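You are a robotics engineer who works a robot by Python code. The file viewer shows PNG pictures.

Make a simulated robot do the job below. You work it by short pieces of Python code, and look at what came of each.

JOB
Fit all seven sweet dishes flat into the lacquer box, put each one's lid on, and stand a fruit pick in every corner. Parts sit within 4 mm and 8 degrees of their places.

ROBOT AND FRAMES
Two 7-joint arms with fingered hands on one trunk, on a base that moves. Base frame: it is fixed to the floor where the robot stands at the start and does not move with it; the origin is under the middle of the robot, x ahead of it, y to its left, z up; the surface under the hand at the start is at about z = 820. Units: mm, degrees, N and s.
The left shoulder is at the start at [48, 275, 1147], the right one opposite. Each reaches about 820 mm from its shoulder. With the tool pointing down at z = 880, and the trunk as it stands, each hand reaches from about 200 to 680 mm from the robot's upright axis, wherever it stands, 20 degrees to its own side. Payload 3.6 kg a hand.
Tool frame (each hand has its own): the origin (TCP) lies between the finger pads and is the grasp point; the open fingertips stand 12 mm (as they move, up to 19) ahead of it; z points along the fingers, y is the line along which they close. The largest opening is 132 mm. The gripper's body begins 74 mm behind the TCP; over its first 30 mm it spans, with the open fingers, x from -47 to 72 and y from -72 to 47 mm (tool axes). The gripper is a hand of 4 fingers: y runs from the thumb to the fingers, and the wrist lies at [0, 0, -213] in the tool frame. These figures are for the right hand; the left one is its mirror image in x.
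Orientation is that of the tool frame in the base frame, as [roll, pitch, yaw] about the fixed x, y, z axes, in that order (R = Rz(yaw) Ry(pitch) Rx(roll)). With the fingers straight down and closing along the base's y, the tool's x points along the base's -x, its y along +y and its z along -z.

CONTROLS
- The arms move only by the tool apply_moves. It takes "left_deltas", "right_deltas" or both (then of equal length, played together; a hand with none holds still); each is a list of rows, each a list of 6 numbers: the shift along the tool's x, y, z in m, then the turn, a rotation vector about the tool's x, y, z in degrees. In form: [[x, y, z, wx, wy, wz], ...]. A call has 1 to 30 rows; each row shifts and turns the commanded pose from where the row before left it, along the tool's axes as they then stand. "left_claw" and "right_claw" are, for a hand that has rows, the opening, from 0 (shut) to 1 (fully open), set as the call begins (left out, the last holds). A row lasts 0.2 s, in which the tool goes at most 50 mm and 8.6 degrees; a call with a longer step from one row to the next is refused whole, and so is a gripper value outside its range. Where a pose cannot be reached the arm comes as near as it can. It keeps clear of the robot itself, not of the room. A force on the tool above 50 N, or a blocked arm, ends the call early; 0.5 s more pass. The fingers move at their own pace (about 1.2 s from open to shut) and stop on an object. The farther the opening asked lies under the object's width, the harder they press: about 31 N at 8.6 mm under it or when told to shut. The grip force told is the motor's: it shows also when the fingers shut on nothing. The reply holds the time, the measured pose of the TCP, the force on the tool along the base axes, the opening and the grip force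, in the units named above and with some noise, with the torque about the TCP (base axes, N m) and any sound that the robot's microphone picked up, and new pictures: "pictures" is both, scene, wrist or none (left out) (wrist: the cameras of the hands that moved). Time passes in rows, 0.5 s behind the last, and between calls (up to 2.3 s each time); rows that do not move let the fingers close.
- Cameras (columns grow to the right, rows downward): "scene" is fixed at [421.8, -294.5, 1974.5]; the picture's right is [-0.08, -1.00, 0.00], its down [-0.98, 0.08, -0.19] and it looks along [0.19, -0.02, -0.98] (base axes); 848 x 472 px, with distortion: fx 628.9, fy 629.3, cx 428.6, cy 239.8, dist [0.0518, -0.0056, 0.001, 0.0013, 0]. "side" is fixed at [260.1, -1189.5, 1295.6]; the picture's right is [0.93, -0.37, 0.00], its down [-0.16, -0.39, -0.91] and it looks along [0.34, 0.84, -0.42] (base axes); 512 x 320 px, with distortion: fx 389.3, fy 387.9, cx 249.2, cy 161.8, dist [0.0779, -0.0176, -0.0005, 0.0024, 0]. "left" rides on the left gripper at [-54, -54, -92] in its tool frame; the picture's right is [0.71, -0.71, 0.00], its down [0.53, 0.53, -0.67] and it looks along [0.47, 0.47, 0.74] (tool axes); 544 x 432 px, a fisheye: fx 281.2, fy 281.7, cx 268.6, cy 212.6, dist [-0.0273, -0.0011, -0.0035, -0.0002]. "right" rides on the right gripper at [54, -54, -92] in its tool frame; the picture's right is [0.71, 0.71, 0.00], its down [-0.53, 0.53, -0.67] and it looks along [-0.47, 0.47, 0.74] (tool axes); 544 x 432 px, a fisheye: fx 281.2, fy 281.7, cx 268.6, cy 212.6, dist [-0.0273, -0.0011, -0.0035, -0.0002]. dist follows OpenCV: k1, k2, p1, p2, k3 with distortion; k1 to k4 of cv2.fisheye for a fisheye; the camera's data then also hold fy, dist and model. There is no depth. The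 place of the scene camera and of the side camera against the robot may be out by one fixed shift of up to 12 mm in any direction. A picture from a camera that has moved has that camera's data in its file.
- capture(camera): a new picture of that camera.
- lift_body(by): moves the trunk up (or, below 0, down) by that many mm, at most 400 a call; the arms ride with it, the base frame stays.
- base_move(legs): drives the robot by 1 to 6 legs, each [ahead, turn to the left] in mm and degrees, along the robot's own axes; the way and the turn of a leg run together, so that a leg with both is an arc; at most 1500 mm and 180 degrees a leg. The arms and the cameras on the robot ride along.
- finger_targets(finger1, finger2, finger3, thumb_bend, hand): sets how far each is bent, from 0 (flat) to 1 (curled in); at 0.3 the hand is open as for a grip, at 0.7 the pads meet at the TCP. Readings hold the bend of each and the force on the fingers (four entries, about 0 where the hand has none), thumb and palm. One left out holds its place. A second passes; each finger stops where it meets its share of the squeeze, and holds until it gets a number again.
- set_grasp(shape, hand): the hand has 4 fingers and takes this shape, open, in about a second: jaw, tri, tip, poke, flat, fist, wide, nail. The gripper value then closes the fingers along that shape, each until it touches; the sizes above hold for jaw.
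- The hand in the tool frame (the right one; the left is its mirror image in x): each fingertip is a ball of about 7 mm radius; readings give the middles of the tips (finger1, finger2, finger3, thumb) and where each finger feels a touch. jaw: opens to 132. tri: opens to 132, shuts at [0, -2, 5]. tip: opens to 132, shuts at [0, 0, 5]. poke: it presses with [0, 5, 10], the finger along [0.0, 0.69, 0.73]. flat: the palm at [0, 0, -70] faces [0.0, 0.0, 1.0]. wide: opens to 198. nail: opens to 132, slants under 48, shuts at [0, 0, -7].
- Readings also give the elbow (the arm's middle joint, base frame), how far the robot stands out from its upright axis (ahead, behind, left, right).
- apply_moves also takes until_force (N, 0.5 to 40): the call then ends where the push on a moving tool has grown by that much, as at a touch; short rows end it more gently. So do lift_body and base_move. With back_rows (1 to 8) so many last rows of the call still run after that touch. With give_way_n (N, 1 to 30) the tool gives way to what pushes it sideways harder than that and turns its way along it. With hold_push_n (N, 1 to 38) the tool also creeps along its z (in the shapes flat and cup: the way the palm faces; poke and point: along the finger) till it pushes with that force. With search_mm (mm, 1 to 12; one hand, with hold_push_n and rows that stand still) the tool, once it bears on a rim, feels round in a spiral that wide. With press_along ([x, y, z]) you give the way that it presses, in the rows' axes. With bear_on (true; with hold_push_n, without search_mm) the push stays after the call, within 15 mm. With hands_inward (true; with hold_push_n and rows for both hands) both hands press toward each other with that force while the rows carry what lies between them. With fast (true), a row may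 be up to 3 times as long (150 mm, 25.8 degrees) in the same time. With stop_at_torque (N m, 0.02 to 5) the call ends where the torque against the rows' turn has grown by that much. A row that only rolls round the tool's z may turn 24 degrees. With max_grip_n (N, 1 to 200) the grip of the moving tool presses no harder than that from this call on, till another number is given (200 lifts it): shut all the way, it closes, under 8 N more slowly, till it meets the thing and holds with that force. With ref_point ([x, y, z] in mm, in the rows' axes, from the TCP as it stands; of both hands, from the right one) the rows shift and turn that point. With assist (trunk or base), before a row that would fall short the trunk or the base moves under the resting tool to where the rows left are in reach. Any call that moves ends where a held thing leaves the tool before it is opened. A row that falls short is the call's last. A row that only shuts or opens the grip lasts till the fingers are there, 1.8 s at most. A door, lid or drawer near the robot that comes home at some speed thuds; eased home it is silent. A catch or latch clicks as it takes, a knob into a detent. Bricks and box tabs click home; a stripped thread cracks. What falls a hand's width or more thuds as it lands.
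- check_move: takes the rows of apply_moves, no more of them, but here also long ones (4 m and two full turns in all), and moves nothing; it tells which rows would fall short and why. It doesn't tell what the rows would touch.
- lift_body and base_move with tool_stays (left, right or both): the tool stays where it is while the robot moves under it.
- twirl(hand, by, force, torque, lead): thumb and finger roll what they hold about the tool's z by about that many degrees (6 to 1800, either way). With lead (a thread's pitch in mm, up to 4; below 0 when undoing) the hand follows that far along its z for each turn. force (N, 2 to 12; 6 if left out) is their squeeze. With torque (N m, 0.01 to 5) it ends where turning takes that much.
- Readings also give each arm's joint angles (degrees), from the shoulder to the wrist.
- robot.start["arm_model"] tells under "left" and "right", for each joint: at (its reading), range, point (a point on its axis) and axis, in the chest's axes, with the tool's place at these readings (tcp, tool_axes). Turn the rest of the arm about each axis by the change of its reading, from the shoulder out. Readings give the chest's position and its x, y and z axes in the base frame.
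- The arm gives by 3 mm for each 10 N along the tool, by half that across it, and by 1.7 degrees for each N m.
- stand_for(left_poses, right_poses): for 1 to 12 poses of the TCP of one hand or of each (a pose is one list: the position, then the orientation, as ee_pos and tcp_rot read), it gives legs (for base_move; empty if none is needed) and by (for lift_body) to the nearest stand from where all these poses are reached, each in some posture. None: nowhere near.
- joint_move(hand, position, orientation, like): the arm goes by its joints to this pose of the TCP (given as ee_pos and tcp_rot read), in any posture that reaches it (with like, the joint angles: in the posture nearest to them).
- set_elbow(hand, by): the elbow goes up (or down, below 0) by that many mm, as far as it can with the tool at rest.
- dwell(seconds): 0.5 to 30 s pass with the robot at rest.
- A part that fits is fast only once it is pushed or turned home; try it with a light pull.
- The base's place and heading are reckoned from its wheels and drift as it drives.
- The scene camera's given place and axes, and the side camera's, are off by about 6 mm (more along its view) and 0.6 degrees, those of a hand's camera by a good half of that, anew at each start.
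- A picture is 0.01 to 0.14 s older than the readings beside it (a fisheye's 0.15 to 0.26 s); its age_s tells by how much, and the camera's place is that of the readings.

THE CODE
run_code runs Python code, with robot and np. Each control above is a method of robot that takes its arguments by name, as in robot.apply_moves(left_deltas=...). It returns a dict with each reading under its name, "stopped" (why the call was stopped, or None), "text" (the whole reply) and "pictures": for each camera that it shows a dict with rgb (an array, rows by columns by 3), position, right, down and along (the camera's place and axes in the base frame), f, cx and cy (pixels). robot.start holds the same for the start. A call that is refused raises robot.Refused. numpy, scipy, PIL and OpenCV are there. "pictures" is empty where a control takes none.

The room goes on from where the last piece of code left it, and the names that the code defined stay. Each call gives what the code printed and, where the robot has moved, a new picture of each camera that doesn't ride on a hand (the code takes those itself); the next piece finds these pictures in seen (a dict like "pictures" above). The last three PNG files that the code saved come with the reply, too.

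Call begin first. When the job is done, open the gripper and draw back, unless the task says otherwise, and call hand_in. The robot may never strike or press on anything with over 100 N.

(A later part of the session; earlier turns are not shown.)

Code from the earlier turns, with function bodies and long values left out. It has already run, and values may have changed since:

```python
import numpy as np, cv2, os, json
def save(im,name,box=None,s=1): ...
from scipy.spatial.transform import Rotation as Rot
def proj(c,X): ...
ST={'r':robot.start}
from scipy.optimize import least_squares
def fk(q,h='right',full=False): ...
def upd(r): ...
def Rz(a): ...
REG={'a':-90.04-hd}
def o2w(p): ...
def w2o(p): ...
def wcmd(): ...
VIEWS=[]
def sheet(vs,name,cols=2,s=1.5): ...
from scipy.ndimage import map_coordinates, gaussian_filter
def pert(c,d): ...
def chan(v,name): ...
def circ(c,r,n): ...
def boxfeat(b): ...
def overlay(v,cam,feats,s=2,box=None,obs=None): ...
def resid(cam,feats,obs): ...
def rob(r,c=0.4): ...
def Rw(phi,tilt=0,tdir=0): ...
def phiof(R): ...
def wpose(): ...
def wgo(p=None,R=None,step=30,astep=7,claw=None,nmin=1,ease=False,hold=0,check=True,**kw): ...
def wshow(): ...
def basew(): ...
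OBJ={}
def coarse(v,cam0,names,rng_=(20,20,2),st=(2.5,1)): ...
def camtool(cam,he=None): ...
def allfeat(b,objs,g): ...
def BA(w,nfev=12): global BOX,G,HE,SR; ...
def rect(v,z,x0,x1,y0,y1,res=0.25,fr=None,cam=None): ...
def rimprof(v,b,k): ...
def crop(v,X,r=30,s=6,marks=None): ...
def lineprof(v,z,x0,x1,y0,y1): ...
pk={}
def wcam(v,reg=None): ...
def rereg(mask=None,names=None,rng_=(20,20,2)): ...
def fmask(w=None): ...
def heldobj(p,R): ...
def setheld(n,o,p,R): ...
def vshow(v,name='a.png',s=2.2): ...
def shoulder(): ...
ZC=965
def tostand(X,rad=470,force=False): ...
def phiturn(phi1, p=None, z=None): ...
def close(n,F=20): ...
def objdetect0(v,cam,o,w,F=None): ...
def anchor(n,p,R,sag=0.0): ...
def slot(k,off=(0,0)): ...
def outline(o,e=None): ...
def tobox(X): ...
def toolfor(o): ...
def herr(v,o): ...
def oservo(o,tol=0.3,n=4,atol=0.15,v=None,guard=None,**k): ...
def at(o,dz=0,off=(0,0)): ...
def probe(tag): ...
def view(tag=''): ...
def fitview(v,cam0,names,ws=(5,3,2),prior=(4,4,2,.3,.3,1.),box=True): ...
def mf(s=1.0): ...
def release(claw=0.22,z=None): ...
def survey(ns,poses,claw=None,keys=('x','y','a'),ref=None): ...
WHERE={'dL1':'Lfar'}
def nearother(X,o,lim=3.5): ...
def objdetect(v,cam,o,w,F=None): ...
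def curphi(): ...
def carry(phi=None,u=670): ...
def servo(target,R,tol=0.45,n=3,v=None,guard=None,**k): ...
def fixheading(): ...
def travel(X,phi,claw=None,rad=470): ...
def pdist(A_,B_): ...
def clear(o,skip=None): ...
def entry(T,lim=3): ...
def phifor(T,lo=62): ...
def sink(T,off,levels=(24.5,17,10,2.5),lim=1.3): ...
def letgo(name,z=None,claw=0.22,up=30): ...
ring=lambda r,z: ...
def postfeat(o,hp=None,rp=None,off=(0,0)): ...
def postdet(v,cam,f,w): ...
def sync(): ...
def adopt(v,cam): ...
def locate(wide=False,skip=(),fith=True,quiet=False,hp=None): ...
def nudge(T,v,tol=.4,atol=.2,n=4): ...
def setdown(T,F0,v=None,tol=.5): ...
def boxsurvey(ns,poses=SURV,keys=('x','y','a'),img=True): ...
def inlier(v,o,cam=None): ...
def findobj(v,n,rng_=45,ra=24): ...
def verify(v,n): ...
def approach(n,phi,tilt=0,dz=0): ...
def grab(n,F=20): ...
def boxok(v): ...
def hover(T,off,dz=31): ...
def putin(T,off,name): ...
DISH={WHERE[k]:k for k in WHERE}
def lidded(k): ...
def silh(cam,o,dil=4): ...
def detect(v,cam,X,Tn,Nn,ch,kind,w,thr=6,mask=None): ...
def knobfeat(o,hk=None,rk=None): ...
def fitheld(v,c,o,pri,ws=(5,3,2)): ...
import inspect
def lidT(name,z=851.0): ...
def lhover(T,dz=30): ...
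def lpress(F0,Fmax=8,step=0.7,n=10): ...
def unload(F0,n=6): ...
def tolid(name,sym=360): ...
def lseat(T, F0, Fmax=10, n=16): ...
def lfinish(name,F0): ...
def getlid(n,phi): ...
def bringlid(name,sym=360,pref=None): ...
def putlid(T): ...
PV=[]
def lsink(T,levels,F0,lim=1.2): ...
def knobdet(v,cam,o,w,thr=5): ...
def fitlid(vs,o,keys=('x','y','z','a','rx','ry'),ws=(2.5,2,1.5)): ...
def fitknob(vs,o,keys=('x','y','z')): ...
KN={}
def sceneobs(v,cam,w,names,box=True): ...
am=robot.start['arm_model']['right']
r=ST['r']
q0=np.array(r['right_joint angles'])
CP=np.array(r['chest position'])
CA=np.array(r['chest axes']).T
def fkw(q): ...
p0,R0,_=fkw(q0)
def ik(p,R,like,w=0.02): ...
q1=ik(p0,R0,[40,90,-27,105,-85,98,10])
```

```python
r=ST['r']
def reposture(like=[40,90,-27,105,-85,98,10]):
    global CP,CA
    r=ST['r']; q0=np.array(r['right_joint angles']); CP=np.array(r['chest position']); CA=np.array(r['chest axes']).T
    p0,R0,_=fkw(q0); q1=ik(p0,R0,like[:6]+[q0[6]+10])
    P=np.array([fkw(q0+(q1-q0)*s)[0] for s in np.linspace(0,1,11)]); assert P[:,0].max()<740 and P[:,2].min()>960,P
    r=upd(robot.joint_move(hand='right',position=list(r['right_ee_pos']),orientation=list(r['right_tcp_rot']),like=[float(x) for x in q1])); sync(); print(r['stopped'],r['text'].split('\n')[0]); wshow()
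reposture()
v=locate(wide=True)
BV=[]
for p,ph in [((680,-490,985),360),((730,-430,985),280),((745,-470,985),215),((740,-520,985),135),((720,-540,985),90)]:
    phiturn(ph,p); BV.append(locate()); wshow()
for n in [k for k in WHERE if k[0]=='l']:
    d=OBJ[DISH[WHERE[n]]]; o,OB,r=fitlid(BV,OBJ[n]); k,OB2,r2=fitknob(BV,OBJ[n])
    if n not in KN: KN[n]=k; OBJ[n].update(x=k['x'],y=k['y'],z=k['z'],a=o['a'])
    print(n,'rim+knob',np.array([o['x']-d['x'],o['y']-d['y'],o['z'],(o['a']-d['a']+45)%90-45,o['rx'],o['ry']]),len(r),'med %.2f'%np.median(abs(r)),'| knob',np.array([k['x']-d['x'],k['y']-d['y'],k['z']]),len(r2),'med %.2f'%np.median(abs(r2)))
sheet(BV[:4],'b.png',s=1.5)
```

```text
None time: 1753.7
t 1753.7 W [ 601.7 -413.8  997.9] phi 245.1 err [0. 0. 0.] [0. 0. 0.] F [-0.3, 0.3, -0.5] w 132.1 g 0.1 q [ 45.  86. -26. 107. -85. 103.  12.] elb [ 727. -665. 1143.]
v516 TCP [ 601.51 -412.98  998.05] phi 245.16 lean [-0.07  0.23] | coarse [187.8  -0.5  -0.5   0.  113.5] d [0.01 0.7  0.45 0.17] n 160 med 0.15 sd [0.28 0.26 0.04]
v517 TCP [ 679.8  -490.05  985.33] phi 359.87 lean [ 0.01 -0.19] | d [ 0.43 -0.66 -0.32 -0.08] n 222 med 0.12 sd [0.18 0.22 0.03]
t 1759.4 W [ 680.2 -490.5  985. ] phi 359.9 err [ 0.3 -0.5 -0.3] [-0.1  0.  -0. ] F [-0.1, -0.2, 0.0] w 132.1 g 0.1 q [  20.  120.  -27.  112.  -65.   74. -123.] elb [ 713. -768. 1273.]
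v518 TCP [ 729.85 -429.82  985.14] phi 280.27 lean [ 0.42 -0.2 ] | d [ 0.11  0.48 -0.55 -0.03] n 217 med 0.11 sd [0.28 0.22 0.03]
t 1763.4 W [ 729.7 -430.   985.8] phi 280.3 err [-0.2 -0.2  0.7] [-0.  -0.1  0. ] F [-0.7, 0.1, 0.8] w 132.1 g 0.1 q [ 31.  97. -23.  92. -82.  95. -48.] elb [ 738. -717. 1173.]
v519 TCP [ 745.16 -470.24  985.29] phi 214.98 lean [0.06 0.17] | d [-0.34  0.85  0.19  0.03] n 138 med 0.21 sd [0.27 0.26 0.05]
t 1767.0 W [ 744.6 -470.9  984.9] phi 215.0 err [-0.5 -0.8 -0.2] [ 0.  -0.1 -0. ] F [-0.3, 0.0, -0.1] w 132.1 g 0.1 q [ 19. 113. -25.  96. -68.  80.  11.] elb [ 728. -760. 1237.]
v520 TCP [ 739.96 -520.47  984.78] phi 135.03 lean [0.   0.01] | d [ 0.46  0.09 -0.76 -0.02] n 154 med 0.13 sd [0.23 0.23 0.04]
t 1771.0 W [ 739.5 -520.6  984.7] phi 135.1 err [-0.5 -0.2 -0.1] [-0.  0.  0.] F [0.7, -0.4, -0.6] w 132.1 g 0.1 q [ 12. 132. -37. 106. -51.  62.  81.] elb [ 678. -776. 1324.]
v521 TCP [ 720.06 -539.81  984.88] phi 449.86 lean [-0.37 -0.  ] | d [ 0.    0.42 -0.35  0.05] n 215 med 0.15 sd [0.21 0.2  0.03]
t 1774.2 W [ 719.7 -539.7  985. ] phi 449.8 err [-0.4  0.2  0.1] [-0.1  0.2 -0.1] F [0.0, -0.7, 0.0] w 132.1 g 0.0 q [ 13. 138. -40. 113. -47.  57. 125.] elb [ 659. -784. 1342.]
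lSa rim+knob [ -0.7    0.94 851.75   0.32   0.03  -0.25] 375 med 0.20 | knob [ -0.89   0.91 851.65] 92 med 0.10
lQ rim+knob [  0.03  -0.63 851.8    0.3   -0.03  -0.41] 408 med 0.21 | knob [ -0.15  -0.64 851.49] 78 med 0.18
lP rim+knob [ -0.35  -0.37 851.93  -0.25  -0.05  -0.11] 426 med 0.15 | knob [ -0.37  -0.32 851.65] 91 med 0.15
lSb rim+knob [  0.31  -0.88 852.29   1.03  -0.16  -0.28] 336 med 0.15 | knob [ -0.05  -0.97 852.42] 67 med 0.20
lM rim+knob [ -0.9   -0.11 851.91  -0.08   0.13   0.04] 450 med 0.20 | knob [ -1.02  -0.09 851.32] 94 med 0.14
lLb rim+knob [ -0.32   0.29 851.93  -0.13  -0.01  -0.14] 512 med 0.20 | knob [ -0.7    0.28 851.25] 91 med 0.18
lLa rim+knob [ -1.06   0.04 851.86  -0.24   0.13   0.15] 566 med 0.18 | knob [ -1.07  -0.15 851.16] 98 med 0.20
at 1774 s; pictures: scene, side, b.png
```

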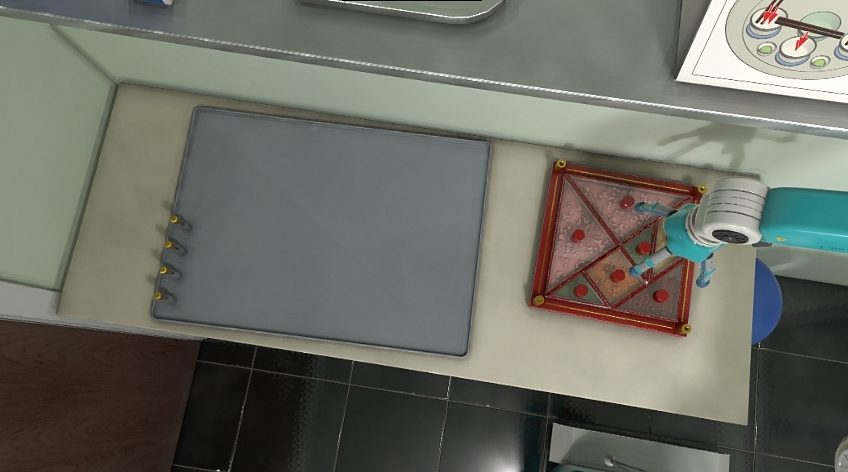

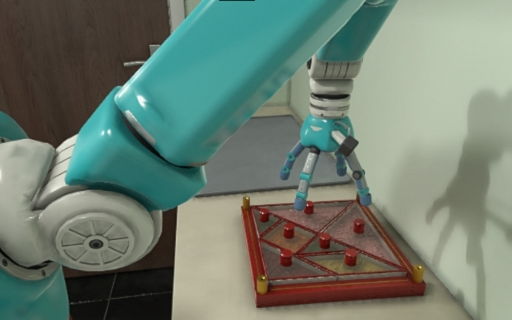

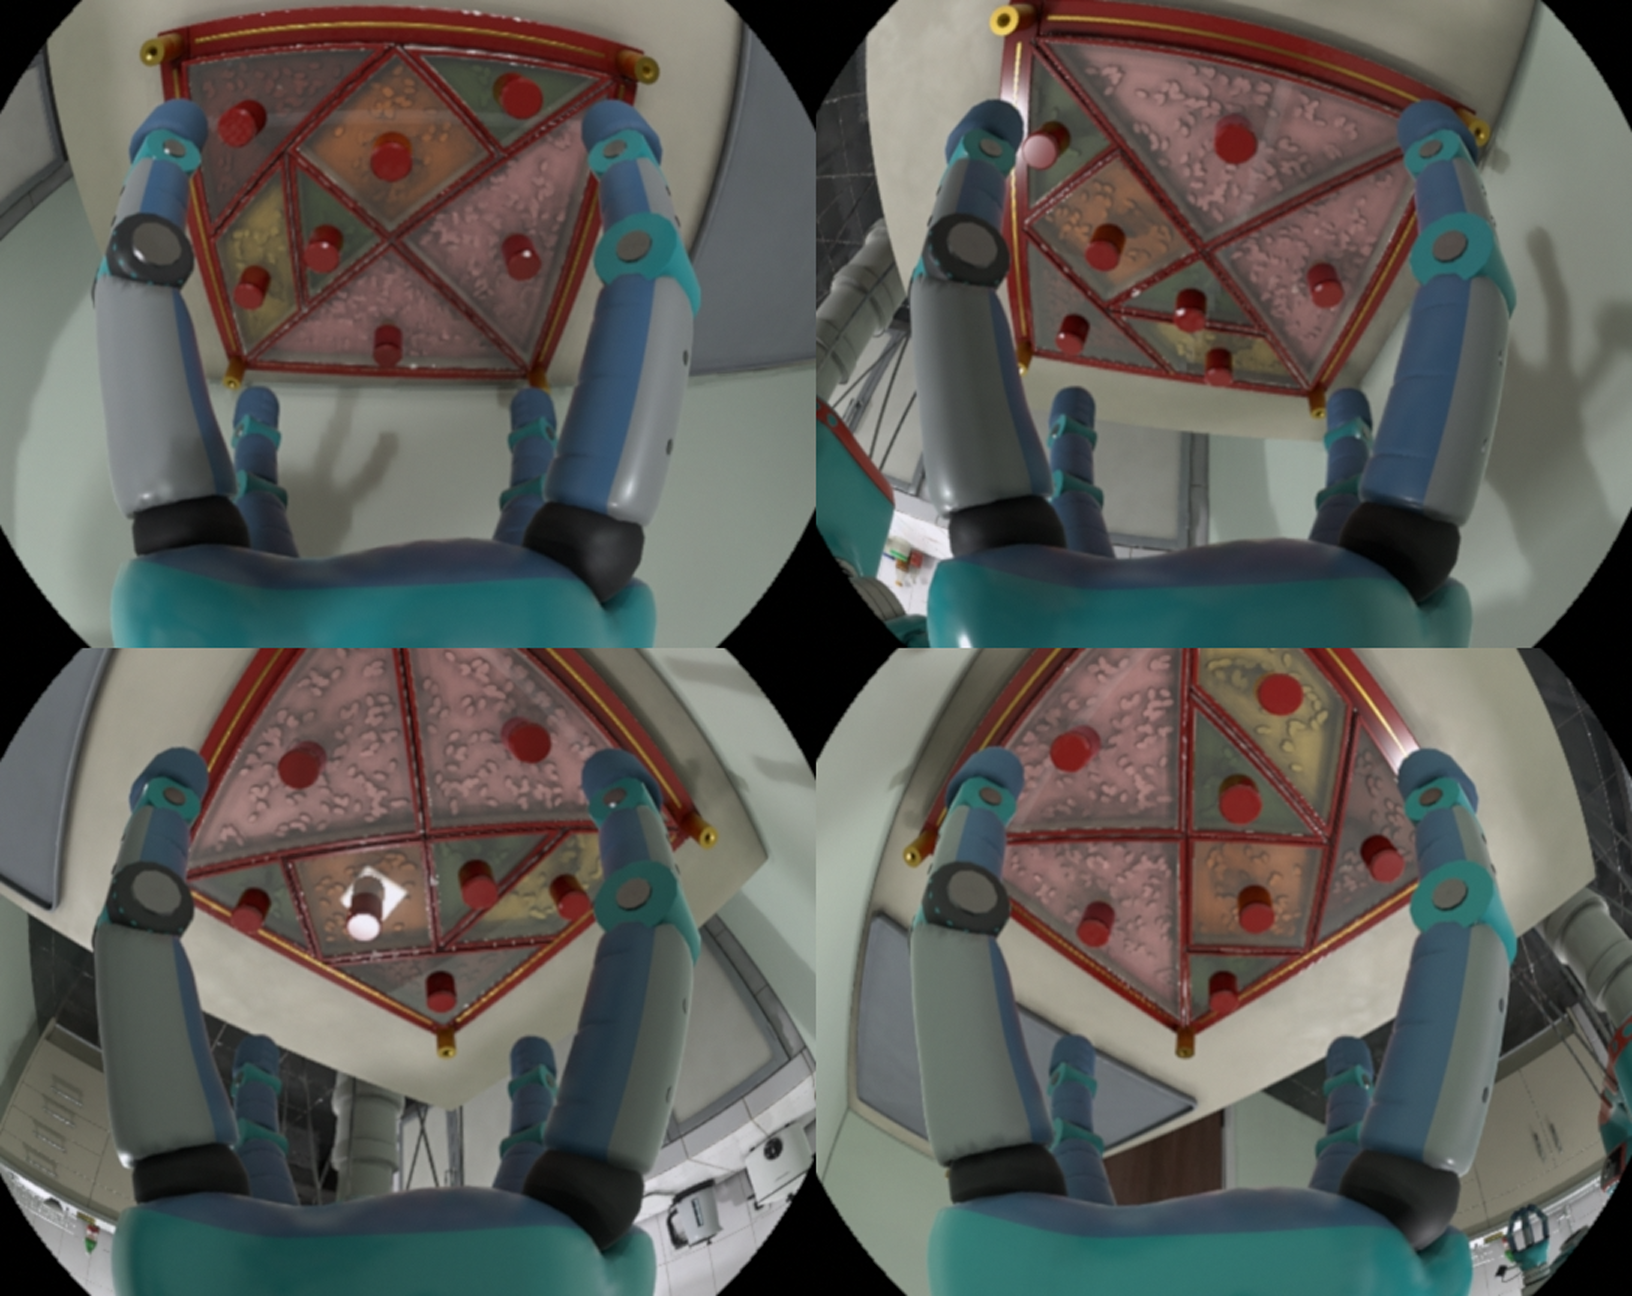

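```python
print(shoulder())
wgo((700,-480,ZC),ease=True); wshow()
wgo((670,-415,ZC),ease=True); wshow()
phiturn(200); wshow()
```

```text
[ 428.29 -765.36]
t 1775.9 W [ 698.1 -479.5  965.1] phi 449.8 err [-1.9  0.5  0.1] [-0.1  0.1 -0.1] F [-0.1, 0.5, -0.3] w 132.1 g 0.0 q [ -4. 126. -14. 106. -57.  63. 138.] elb [ 692. -747. 1296.]
t 1777.8 W [ 669.2 -414.7  965.4] phi 449.8 err [-0.8  0.3  0.4] [-0.1  0.2 -0.1] F [0.2, 0.1, 0.7] w 132.1 g 0.0 q [-36. 136.  15.  94. -48.  61. 138.] elb [ 663. -675. 1301.]
t 1782.4 W [ 669.1 -414.4  965. ] phi 200.1 err [-0.9  0.6  0. ] [0.  0.  0.1] F [0.1, 1.2, -0.8] w 132.1 g 0.1 q [-46. 128.  32.  93. -59.  68.  34.] elb [ 684. -686. 1272.]
at 1782 s; pictures: scene, side
```

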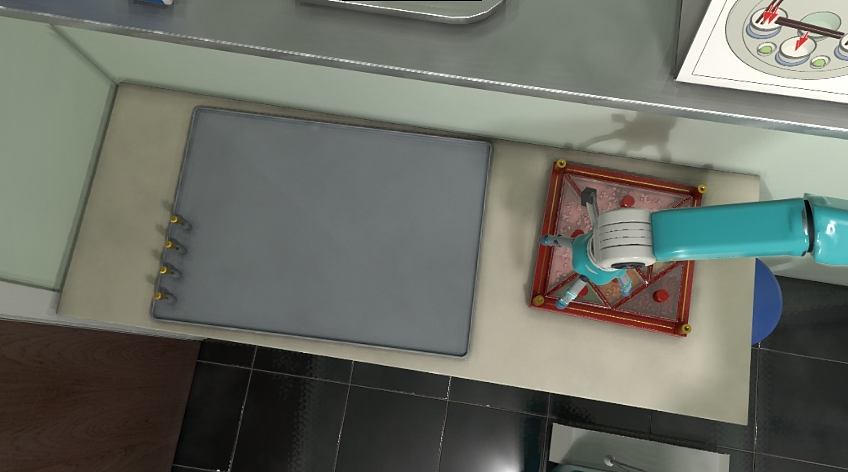

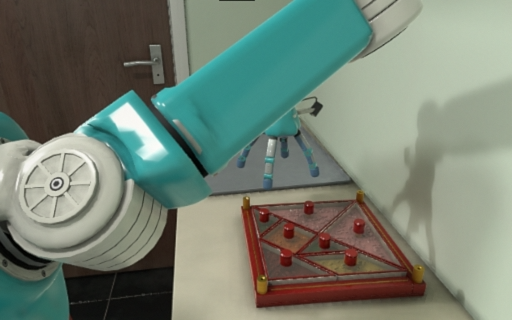

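```python
phiturn(245,(600,shoulder()[1]+350,1000)); reposture(); phiturn(360,(670,shoulder()[1]+350,ZC)); v=locate(wide=True); wshow()
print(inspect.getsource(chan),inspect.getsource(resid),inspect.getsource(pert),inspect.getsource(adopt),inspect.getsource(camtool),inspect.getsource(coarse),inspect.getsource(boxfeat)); print(pk)
v=BV[0]; im=rect(v,820,860,960,-700,-300,res=0.4)
im=np.ascontiguousarray(im); 
for u in (900,910,918,930): cv2.line(im,(int((u-860)/0.4),0),(int((u-860)/0.4),20),(255,0,0),1); cv2.line(im,(int((u-860)/0.4),500),(int((u-860)/0.4),520),(255,0,0),1)
save(np.rot90(im).copy(),'a.png',s=1.5)
ims=[]
for v in (PV[0],PV[2],PV[3],PV[4]):
    for k in (1,2):
        P=np.array([[519.0,287.8],[563.8,289.2],[609.0,289.3],[653.9,291.2]])[k]
        ims.append(crop(v,[P[0],P[1],868],r=40,s=5,marks=[circ([P[0],P[1],z],r,16)[0] for z,r in ((894,5.5),(872,5.5),(855,2))]))
sheet(ims,'b.png',cols=4,s=1)
```

```text
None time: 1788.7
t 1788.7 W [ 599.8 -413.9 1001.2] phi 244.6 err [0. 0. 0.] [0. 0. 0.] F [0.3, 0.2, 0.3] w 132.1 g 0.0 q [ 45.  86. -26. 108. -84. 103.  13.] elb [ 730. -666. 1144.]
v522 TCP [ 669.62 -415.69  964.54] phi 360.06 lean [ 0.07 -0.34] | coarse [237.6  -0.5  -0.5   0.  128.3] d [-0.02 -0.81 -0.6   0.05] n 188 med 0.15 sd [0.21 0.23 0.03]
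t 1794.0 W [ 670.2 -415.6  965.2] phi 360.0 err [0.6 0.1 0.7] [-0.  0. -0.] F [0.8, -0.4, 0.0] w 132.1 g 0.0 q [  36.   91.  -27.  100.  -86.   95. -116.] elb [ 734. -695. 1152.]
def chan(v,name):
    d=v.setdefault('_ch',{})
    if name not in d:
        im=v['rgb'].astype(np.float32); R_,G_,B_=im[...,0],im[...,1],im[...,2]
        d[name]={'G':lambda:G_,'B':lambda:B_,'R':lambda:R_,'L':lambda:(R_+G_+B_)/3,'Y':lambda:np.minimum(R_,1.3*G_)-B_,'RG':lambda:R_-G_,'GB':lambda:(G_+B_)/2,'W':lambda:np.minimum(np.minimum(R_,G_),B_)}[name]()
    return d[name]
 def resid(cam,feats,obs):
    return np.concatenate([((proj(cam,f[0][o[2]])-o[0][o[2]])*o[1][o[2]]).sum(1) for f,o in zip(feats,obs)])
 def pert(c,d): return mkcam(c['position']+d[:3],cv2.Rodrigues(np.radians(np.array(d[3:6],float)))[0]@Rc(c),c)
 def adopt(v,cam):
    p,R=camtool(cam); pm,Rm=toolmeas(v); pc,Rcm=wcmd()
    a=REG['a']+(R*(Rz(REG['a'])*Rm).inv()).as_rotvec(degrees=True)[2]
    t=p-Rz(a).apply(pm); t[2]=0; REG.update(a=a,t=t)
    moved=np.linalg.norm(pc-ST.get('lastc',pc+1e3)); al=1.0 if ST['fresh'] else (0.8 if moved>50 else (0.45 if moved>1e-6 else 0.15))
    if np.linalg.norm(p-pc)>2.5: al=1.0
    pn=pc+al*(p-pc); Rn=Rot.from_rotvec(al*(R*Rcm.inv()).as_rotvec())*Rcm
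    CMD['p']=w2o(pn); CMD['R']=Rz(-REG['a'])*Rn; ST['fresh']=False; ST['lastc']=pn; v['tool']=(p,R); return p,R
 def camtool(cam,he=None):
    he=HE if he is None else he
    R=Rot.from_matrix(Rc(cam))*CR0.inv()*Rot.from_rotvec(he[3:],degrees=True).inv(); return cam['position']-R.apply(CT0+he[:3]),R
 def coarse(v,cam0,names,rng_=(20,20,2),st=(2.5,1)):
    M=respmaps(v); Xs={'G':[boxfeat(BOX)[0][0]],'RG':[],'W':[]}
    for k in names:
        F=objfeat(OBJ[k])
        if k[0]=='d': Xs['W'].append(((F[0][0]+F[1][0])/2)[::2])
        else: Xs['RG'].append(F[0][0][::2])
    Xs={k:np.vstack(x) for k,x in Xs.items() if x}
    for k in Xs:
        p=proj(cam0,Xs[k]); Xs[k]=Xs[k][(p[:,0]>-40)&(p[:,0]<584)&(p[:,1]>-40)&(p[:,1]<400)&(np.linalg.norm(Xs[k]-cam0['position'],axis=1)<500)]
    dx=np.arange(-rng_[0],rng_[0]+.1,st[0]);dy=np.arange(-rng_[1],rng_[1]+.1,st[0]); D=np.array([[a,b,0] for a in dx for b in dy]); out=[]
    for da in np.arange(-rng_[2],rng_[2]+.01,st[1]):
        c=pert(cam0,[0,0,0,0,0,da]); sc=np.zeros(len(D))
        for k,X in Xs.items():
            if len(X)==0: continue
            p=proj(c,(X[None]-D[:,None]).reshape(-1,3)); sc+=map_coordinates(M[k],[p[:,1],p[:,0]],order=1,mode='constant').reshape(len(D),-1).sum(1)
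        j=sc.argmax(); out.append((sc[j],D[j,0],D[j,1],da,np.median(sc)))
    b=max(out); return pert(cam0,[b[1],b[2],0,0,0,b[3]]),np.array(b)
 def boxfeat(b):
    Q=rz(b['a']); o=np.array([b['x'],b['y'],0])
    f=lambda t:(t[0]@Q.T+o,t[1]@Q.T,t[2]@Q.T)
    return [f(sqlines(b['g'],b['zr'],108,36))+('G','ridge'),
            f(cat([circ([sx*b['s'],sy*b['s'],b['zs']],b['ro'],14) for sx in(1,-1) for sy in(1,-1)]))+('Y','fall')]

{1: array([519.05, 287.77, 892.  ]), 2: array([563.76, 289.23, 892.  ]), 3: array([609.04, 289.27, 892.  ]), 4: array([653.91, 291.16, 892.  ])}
at 1794 s; pictures: scene, side, a.png, b.png
```

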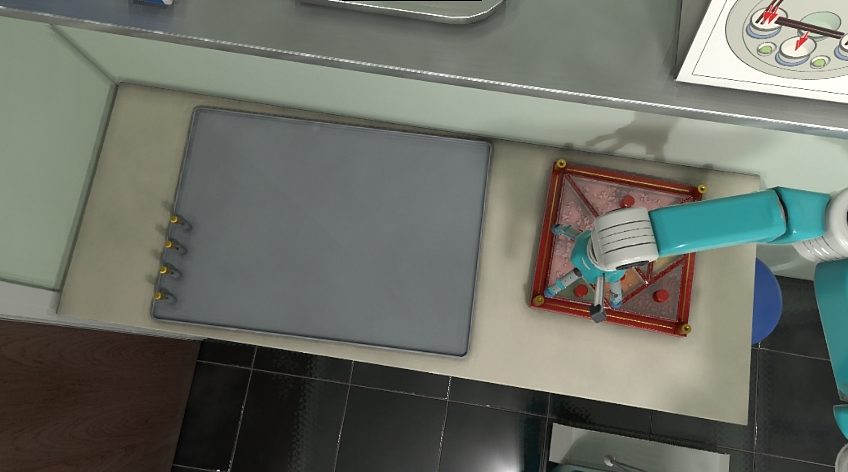

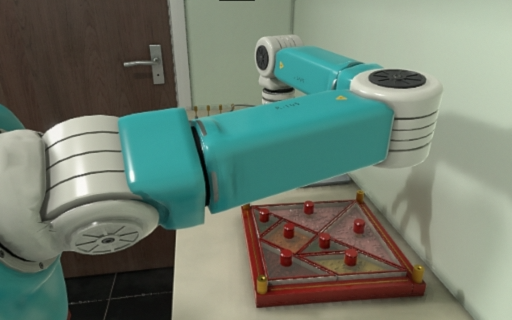

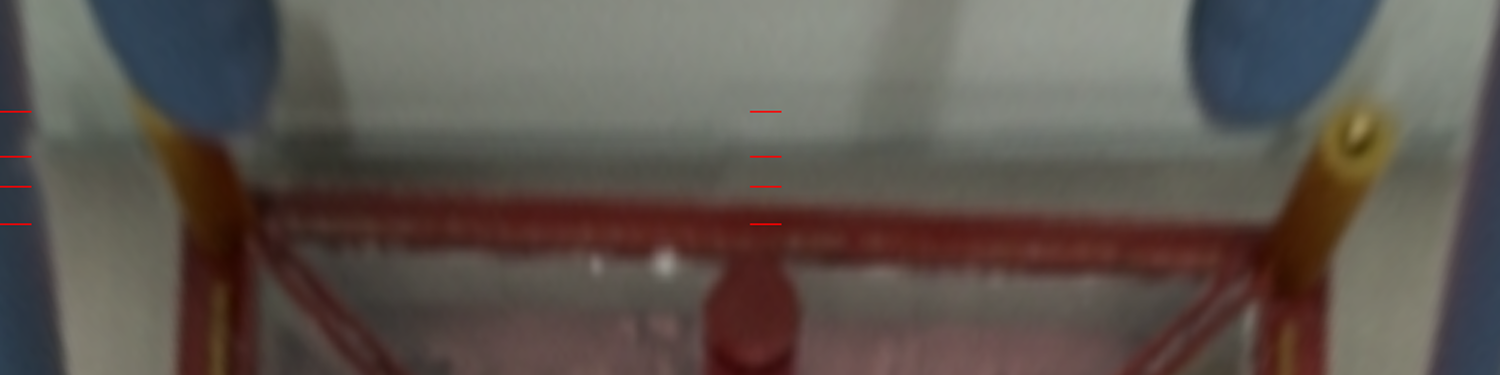

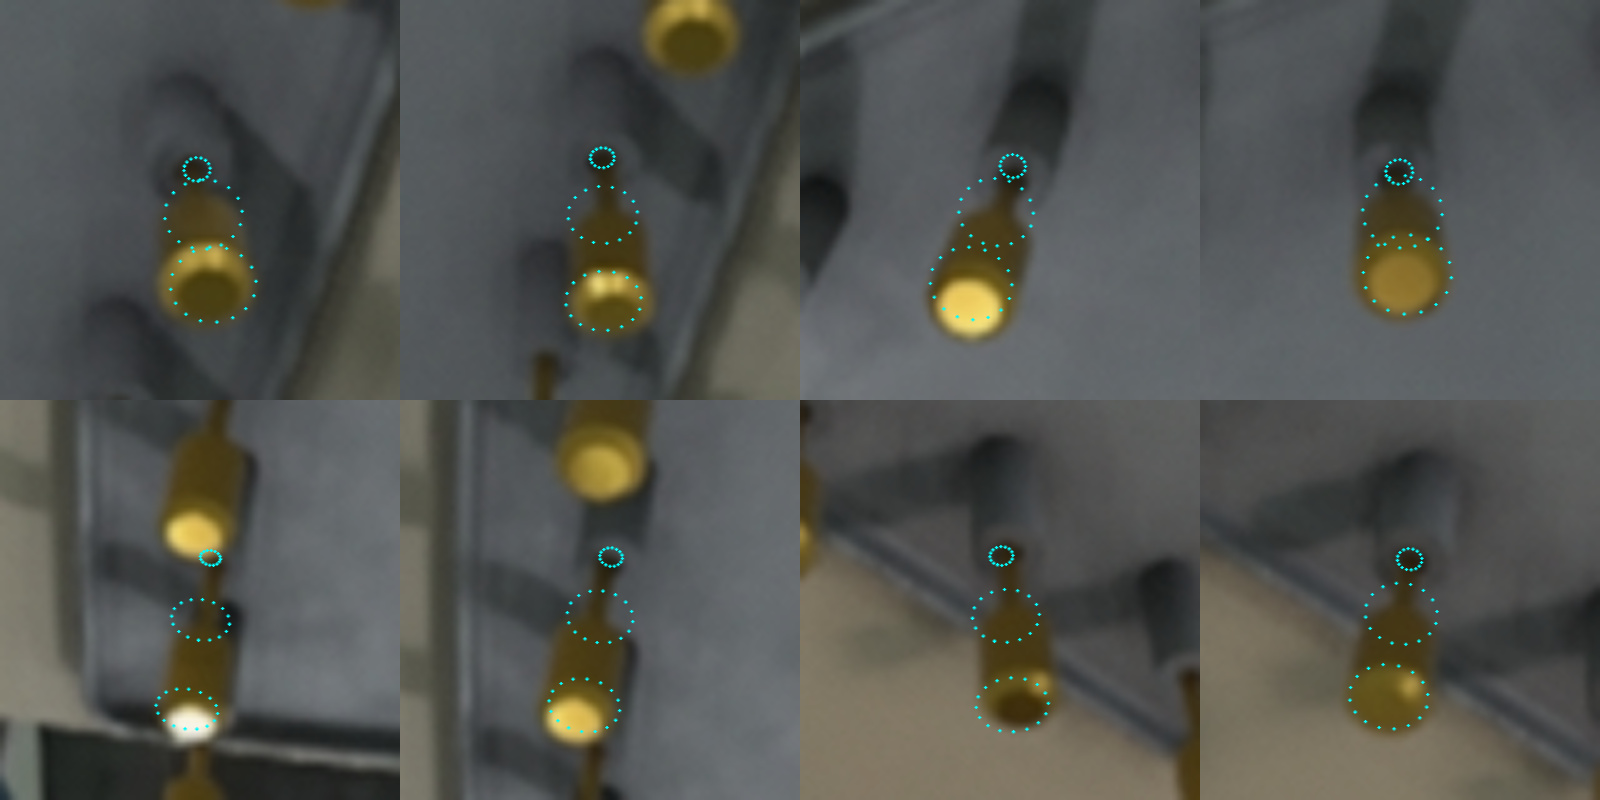

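```python
PG={'r':6.0,'hl':18.0,'rs':2.0,'ch':1.2,'L':70.0,'zt':896.0}
def pframe(ax):
    ax=ax/np.linalg.norm(ax); e1=np.cross([0,1,0],ax); e1/=np.linalg.norm(e1); return ax,e1,np.cross(ax,e1)
def pickfeat(cam,P,ax,g=None,smax=40,ns=12):
    g=g or PG; ax,e1,e2=pframe(np.array(ax,float)); d=cam['position']-P; d=d-ax*(d@ax); D=np.linalg.norm(d); c=d/D; n=np.cross(ax,c); r=g['r']
    def arc(s,angs,r):
        N=np.cos(angs)[:,None]*c+np.sin(angs)[:,None]*n; return P-s*ax+r*N,np.cross(ax,N),N
    def side(ss,r):
        a=np.arccos(min(1,r/D)); X=[];T=[];N=[]
        for sg in (1,-1):
            m=np.cos(a)*c+sg*np.sin(a)*n; X.append(P-ss[:,None]*ax+r*m); T.append(np.tile(ax,(len(ss),1))); N.append(np.tile(m,(len(ss),1)))
        return np.vstack(X),np.vstack(T),np.vstack(N)
    k=('Y','fall')
    return [arc(g['ch'],np.radians(np.linspace(92,268,17)),r)+k, side(np.linspace(3,g['hl']-2.5,6),r)+k,
            arc(g['hl'],np.radians([-80,-68,-56,-44,44,56,68,80]),r)+k, side(np.linspace(g['hl']+1,smax,ns),g['rs'])+k]
def pickdet(v,cam,P,ax,w,g=None,smax=40,ns=12,mask=None,thr=3):
    g=g or PG; F=pickfeat(cam,P,ax,g,smax,ns); O=[]; a=np.array(ax)/np.linalg.norm(ax)
    hull=cv2.convexHull(np.vstack([proj(cam,circ(P-s*a,g['r'],20)[0]) for s in (0,g['hl'])]).astype(np.float32))
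    for j,f in enumerate(F):
        q,n,ok,b=detect(v,cam,*f,w,thr=thr,mask=mask)
        if j==3: ok&=np.array([cv2.pointPolygonTest(hull,tuple(map(float,x)),True)<-2.5 for x in proj(cam,f[0])])
        O.append((q,n,ok,b))
    return O
PK={k:np.array([pk[k][0],pk[k][1],0,0.]) for k in pk}   # x,y of the top, lean
pP=lambda x,g=None:(np.array([x[0],x[1],(g or PG)['zt']]),np.array([x[2],x[3],1.]))
gk=['r','hl','rs','zt']; nv=len(PV)
x=np.r_[np.concatenate([PK[k] for k in (1,2,3,4)]),[PG[k] for k in gk],np.zeros(6*nv)]
def unp(x): return {k:x[4*k-4:4*k] for k in (1,2,3,4)},{**PG,**dict(zip(gk,x[16:20]))},[pert(v['cam'],x[20+6*i:26+6*i]) for i,v in enumerate(PV)]
for w in (4,3,2,2):
    P_,g,cs=unp(x); OB=[{k:pickdet(v,c,*pP(P_[k],g),w,g) for k in P_} for v,c in zip(PV,cs)]
    def fun(x,raw=False):
        P_,g,cs=unp(x); r=np.concatenate([resid(c,pickfeat(c,*pP(P_[k],g),g),ob[k]) for c,ob in zip(cs,OB) for k in P_])
        if raw: return r
        return np.r_[rob(r,0.4)/0.4,x[20:]/np.tile([.8,.8,.5,.08,.08,.15],nv),np.concatenate([P_[k][2:] for k in P_])/0.03]
    x=least_squares(fun,x).x
P_,g,cs=unp(x); r=fun(x,True); print(len(r),np.median(abs(r)),{k:round(float(g[k]),2) for k in gk})
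for k in P_: print(k,P_[k][:2],np.degrees(P_[k][2:]),'foot at 855',P_[k][:2]-41*P_[k][2:])
print(x[20:].reshape(-1,6))
ims=[]
for i in (0,2,3,4):
    for k in (2,3):
        vv={**PV[i],'cam':cs[i]}; ims.append(crop(vv,[P_[k][0],P_[k][1],872],r=36,s=5.5,marks=[f[0] for f in pickfeat(cs[i],*pP(P_[k],g),g)]))
sheet(ims,'b.png',cols=4,s=1)
```

```text
874 0.1806137714356752 {'r': 5.51, 'hl': 17.24, 'rs': 1.74, 'zt': 896.27}
1 [519.14 286.73] [0.78 0.32] foot at 855 [518.58 286.5 ]
2 [563.99 287.89] [ 0.17 -0.13] foot at 855 [563.87 287.98]
3 [608.96 290.25] [0.08 0.69] foot at 855 [608.91 289.75]
4 [653.81 290.72] [-0.26  0.01] foot at 855 [654.   290.72]
[[-0.05 -0.73  0.11  0.04 -0.04  0.15]
 [-0.26  0.16  0.2  -0.01 -0.02 -0.14]
 [ 0.41  0.21 -0.43  0.02 -0.04 -0.04]
 [-0.18 -0.12 -0.51 -0.02 -0.06 -0.02]
 [ 0.09  0.48  0.64  0.01  0.01 -0.  ]]
at 1794 s; pictures: b.png
```

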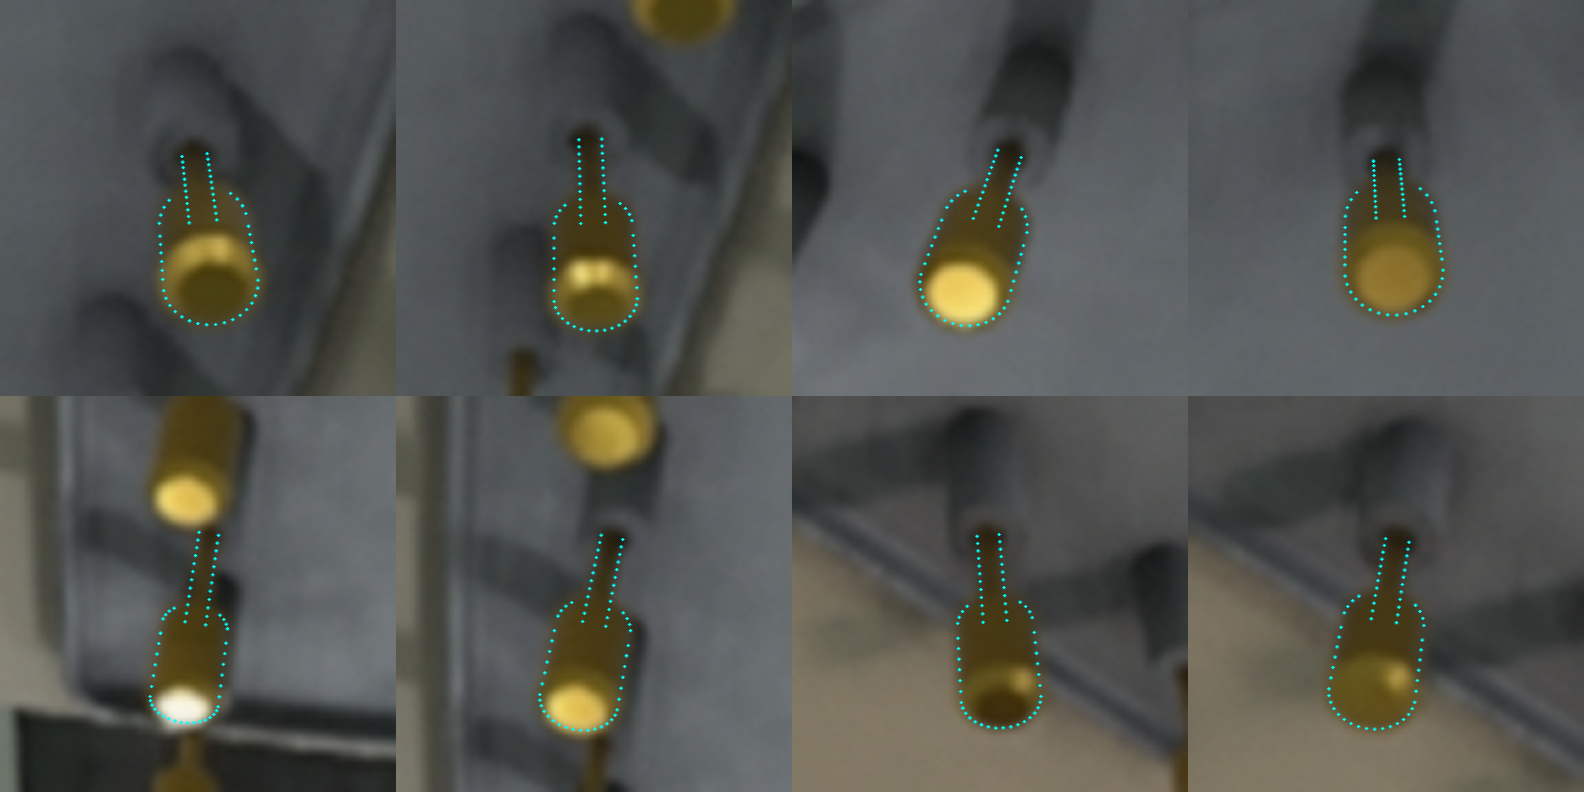

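```python
PG.update({k:float(g[k]) for k in gk}); PK={k:np.r_[P_[k][:2],0.5*P_[k][2:]] for k in P_}; ZC=980
_fmask=fmask; HP={}
def heldpick(p,R): return p+R.apply(HP['P']),R.apply(HP['ax'])
def pickmask(c):
    P,a=heldpick(*camtool(c)); m=np.zeros((432,544),np.uint8)
    for s0,s1,r in ((0,19,6.5),(19,PG['L']+1,2.6)):
        cv2.fillConvexPoly(m,cv2.convexHull(np.vstack([proj(c,circ(P-s*a,r,16)[0]) for s in (s0,s1)]).round().astype(np.int32)),1)
    return cv2.dilate(m,np.ones((5,5),np.uint8))>0
def fmask(*a,**k):
    m=_fmask(*a,**k)
    return m|pickmask(wcam(VIEWS[-1])) if HP else m
def plocate(tgt=None,wide=False,quiet=False):
    v=view('pk'); v['mask']=fmask(); c0=wcam(v); b=None
    if wide:
        Yb=cv2.GaussianBlur(np.clip(chan(v,'Y')-22,0,30),(0,0),2.0)*~v['mask']
        X=np.vstack([[[PK[k][0],PK[k][1],PG['zt']-s] for s in (0,5,10,15)] for k in PK]+[circ([PK[k][0],PK[k][1],PG['zt']-2],4,6)[0] for k in PK])
        gs=np.arange(-20,20.1,1.); D=np.array([[a,b,0] for a in gs for b in gs]); p=proj(c0,(X[None]-D[:,None]).reshape(-1,3))
        sc=map_coordinates(Yb,[p[:,1],p[:,0]],order=1,mode='constant').reshape(len(D),-1).mean(1); j=sc.argmax(); b=(D[j,:2],round(float(sc[j]),1)); c0=pert(c0,[D[j,0],D[j,1],0,0,0,0])
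    pri=np.array((3,3,.6,.08,.08,.7) if wide else (1.5,1.5,.6,.08,.08,.2)); d=np.zeros(6); ks=list(PK); wt={k:1. if tgt in (None,k) else 0.25 for k in ks}
    for w in (4.5,3,2):
        c=pert(c0,d); OB={k:pickdet(v,c,*pP(PK[k]),w) for k in ks}
        rs=lambda d,k:resid(pert(c0,d),pickfeat(c,*pP(PK[k])),OB[k])
        s=least_squares(lambda d:np.concatenate([wt[k]*rob(rs(d,k),max(.4,w/5))/0.45 for k in ks]+[d/pri]),d); d=s.x
    cam=v['cam']=pert(c0,d); v['F']=[f for k in ks for f in pickfeat(cam,*pP(PK[k]))]; v['O']=[o for k in ks for o in OB[k]]; v['cov']=np.linalg.inv(s.jac.T@s.jac)
    p,R=adopt(v,cam); v['inl']={k:(int((abs(rs(d,k))<1).sum()),len(rs(d,k))) for k in ks}
    if not quiet: print('v%d TCP %s phi %.2f lean %s coarse %s d %s'%(v['i'],p,phiof(R),np.degrees(R.apply([0,0,1])[:2]),b,d[[0,1,2,5]]),v['inl'])
    return v
def pservo(k,Pt,R,tol,n=3):
    for i in range(n+1):
        v=plocate(k,quiet=True); p,Rr=v['tool']; e=Pt-p; ea=(R*Rr.inv()).as_rotvec(degrees=True)
        assert v['inl'][k][0]>=14, v['inl']
        if i==n or (np.linalg.norm(e[:2])<tol and abs(e[2])<1.2 and abs(ea[:2]).max()<0.4): break
        wgo(Pt,R,until_force=3,hold=2)
    print('  servo',e,ea,v['inl']); return v
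def gopick(k):
    carry(360); wgo(claw=0.22,hold=5); tostand(PK[k][:2]); 
    wgo((PK[k][0]+15,PK[k][1]-5,ZC),ease=True); v=plocate(k,wide=True); v=plocate(k); print(basew()); return v
def pickapp(k,tilt=0):
    R=Rw(360,tilt,0); P,a=pP(PK[k]); Pg=P-7.5*a-R.apply([0,0,5])
    wgo(Pg+[0,0,50],R,ease=True); v=plocate(k)
    wgo(Pg+[0,0,20],R,step=8,until_force=3); assert ST['ok']; v=pservo(k,Pg+[0,0,20],R,0.9)
    wgo(Pg,R,step=5,until_force=3); assert ST['ok']; v=pservo(k,Pg,R,0.5); print('F',mf()); wshow(); return v
v=gopick(1); vshow(v,'a.png'); v=pickapp(1); vshow(v,'b.png')
```

```text
v523 TCP [527.77 279.89 978.86] phi 359.88 lean [-0.01 -0.02] coarse (array([-4., -1.]), 26.0) d [-1.95 -1.39 -0.04  0.09] {1: (33, 33), 2: (35, 35), 3: (43, 43), 4: (37, 37)}
v524 TCP [527.88 279.79 978.97] phi 359.82 lean [-0.01 -0.02] coarse None d [-0.04  0.03  0.07  0.05] {1: (33, 33), 2: (35, 36), 3: (42, 42), 4: (37, 38)}
[ 156.03 -163.37   89.09]
v525 TCP [519.66 287.1  944.  ] phi 359.82 lean [-0.02 -0.03] coarse None d [-0.62  0.59 -0.24  0.05] {1: (41, 41), 2: (50, 50), 3: (53, 53), 4: (45, 46)}
  servo [ 0.11 -0.26  0.23] [-0.03 -0.03  0.2 ] {1: (49, 49), 2: (53, 53), 3: (50, 50), 4: (39, 44)}
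  servo [-0.23  0.11  0.36] [ 0.06 -0.1  -0.29] {1: (51, 51), 2: (52, 55), 3: (43, 44), 4: (34, 37)}
F [-0.16  0.02  0.39]
t 1814.0 W [519.8 285.4 894.4] phi 360.2 err [ 0.6 -1.3  0.8] [-0.1  0.1  0.1] F [0.1, 0.1, -0.2] w 29.1 g 0.0 q [ 53.  68. -46. 104. -97.  95. -92.] elb [ 696.   54. 1086.]
at 1814 s; pictures: scene, side, a.png, b.png
```

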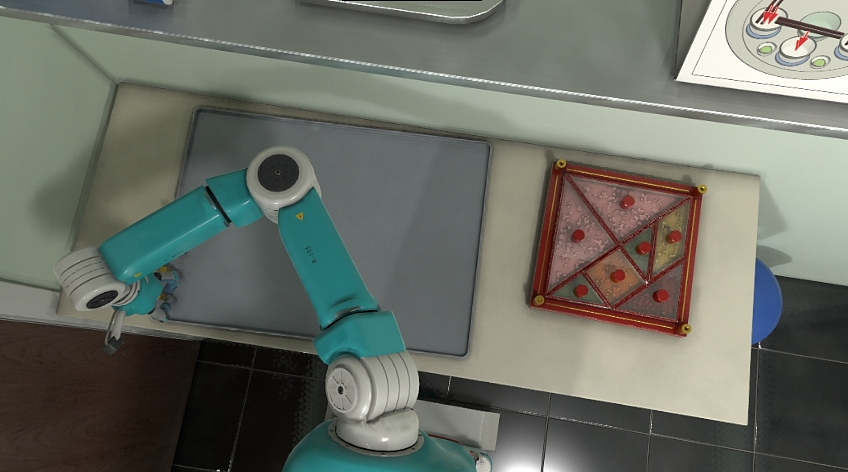

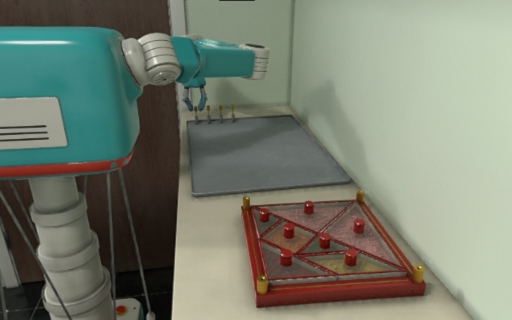

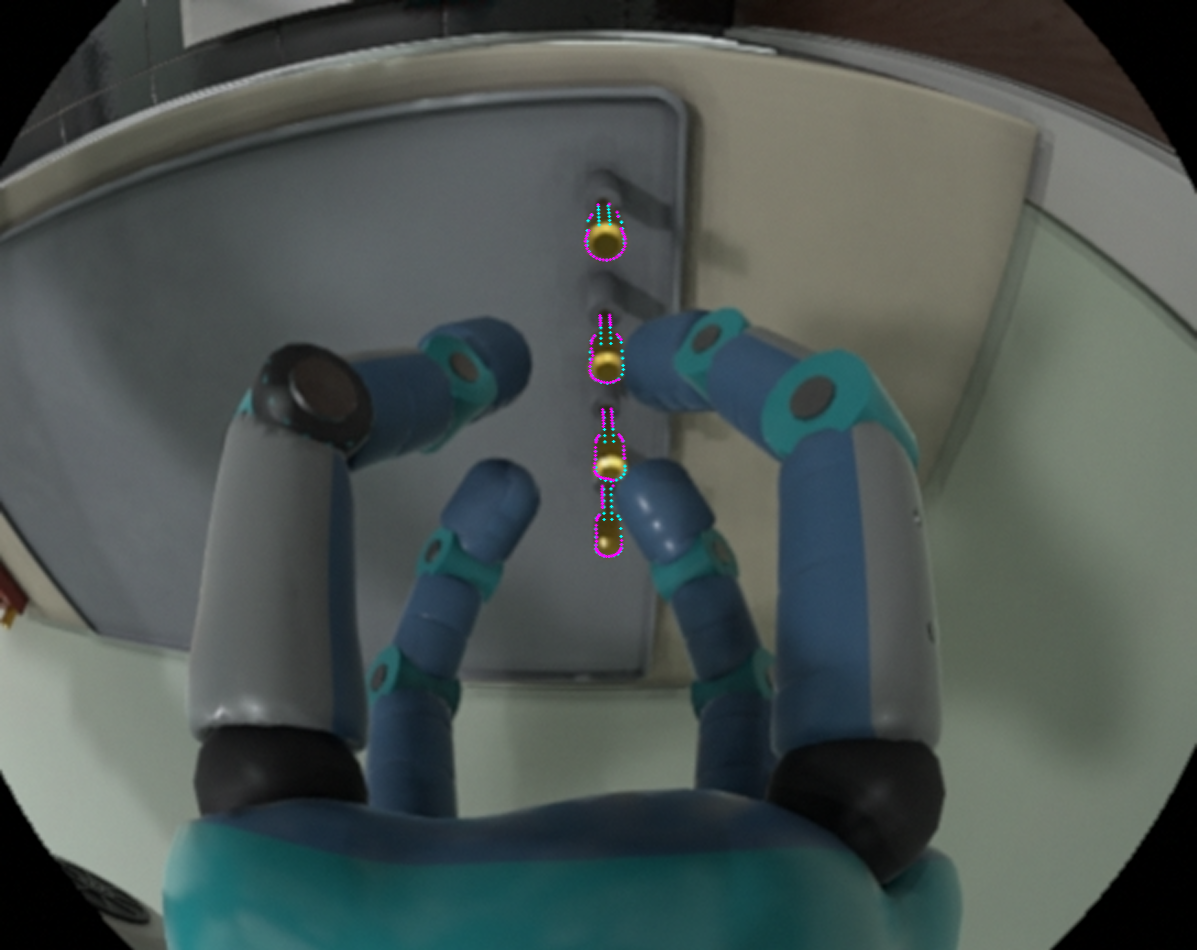

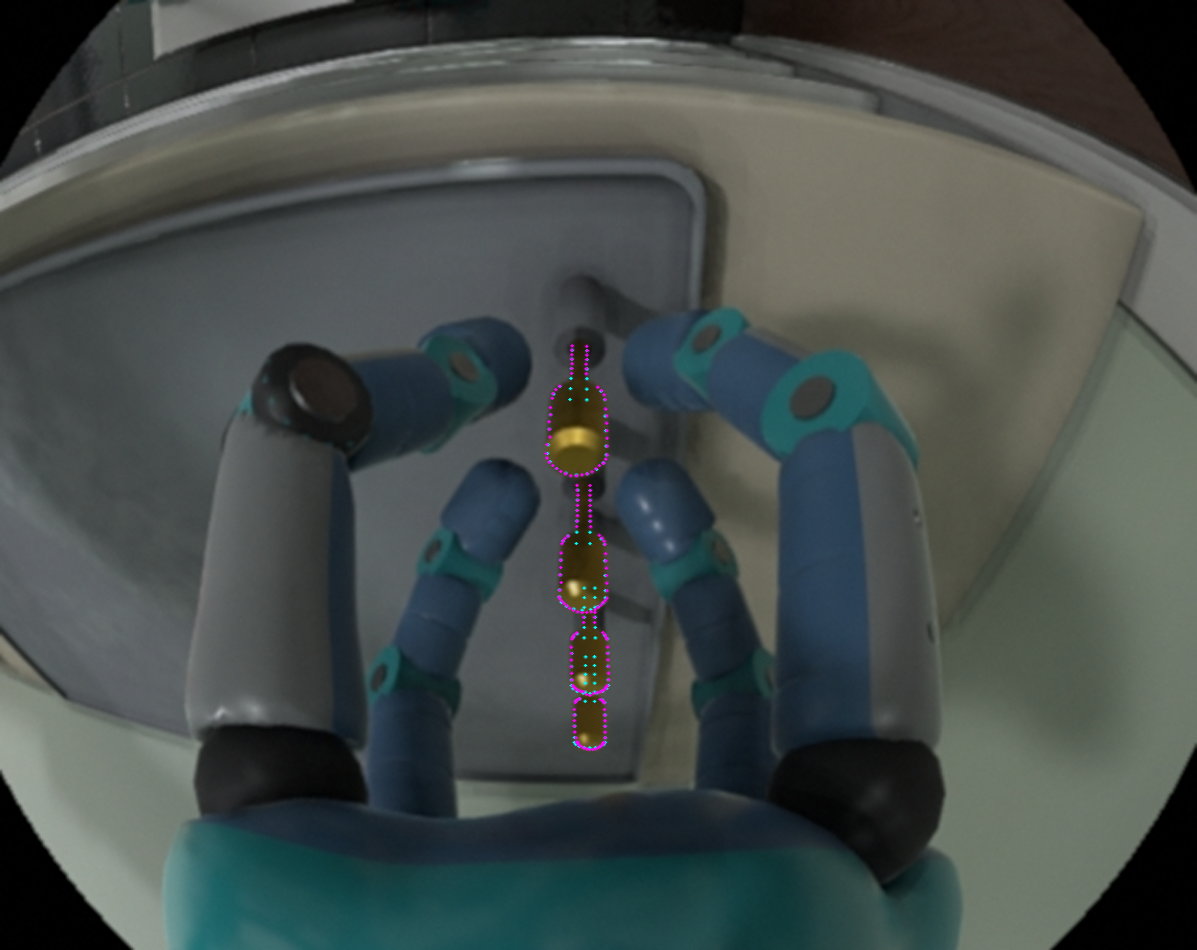

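```python
def pgrab(k,F=12):
    p,R=VIEWS[-1]['tool']; P,a=pP(PK[k]); F0=mf()
    wgo(claw=0.0,hold=5,max_grip_n=F); r=ST['r']; print('grip',r['right_grip_width'],r['right_grip_force'],r['right_finger forces'],'dF',mf()-F0)
    assert sorted(r['right_finger forces'])[-4]>0.3*F, 'no grip'
    HP.update(P=R.inv().apply(P-p),ax=R.inv().apply(a/np.linalg.norm(a)),k=k); HP['ref']=dict(HP); PK.pop(k)
    v=view('pk'); v['cam']=wcam(v); vs=[v]
    for dz in (10,12,14):
        p,R=wcmd(); wgo(p+[0,0,dz],step=3,until_force=4); ok=ST['ok']; v=view('pk'); v['cam']=wcam(v); vs.append(v); print('  up',dz,mf(0.6)-F0,ST['r']['right_grip_force']); assert ok
    return vs
def pmarks(v,smax=70):
    P,a=heldpick(*camtool(v['cam'])); return [f[0] for f in pickfeat(v['cam'],P,a,smax=smax,ns=14)]
vs=pgrab(1)
sheet([overlay(v,v['cam'],pmarks(v),s=5,box=(225,100,305,230)) for v in vs],'b.png',cols=4,s=1); wshow()
```

```text
grip 6.2 12.3 [10.8, 11.0, 10.8, 0.0, 11.7, 0.0] dF [0.47 0.41 0.24]
  up 10 [0.   0.08 0.05] 12.1
  up 12 [ 0.04 -0.06  0.31] 11.7
  up 14 [0.12 0.2  0.19] 11.7
t 1825.8 W [520.  286.8 931.1] phi 360.2 err [0.8 0.1 1.5] [-0.1  0.1  0.1] F [0.6, -0.4, 0.2] w 6.2 g 11.7 q [ 57.  70. -44. 104. -94.  99. -92.] elb [ 693.   60. 1104.]
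at 1826 s; pictures: scene, side, b.png
```

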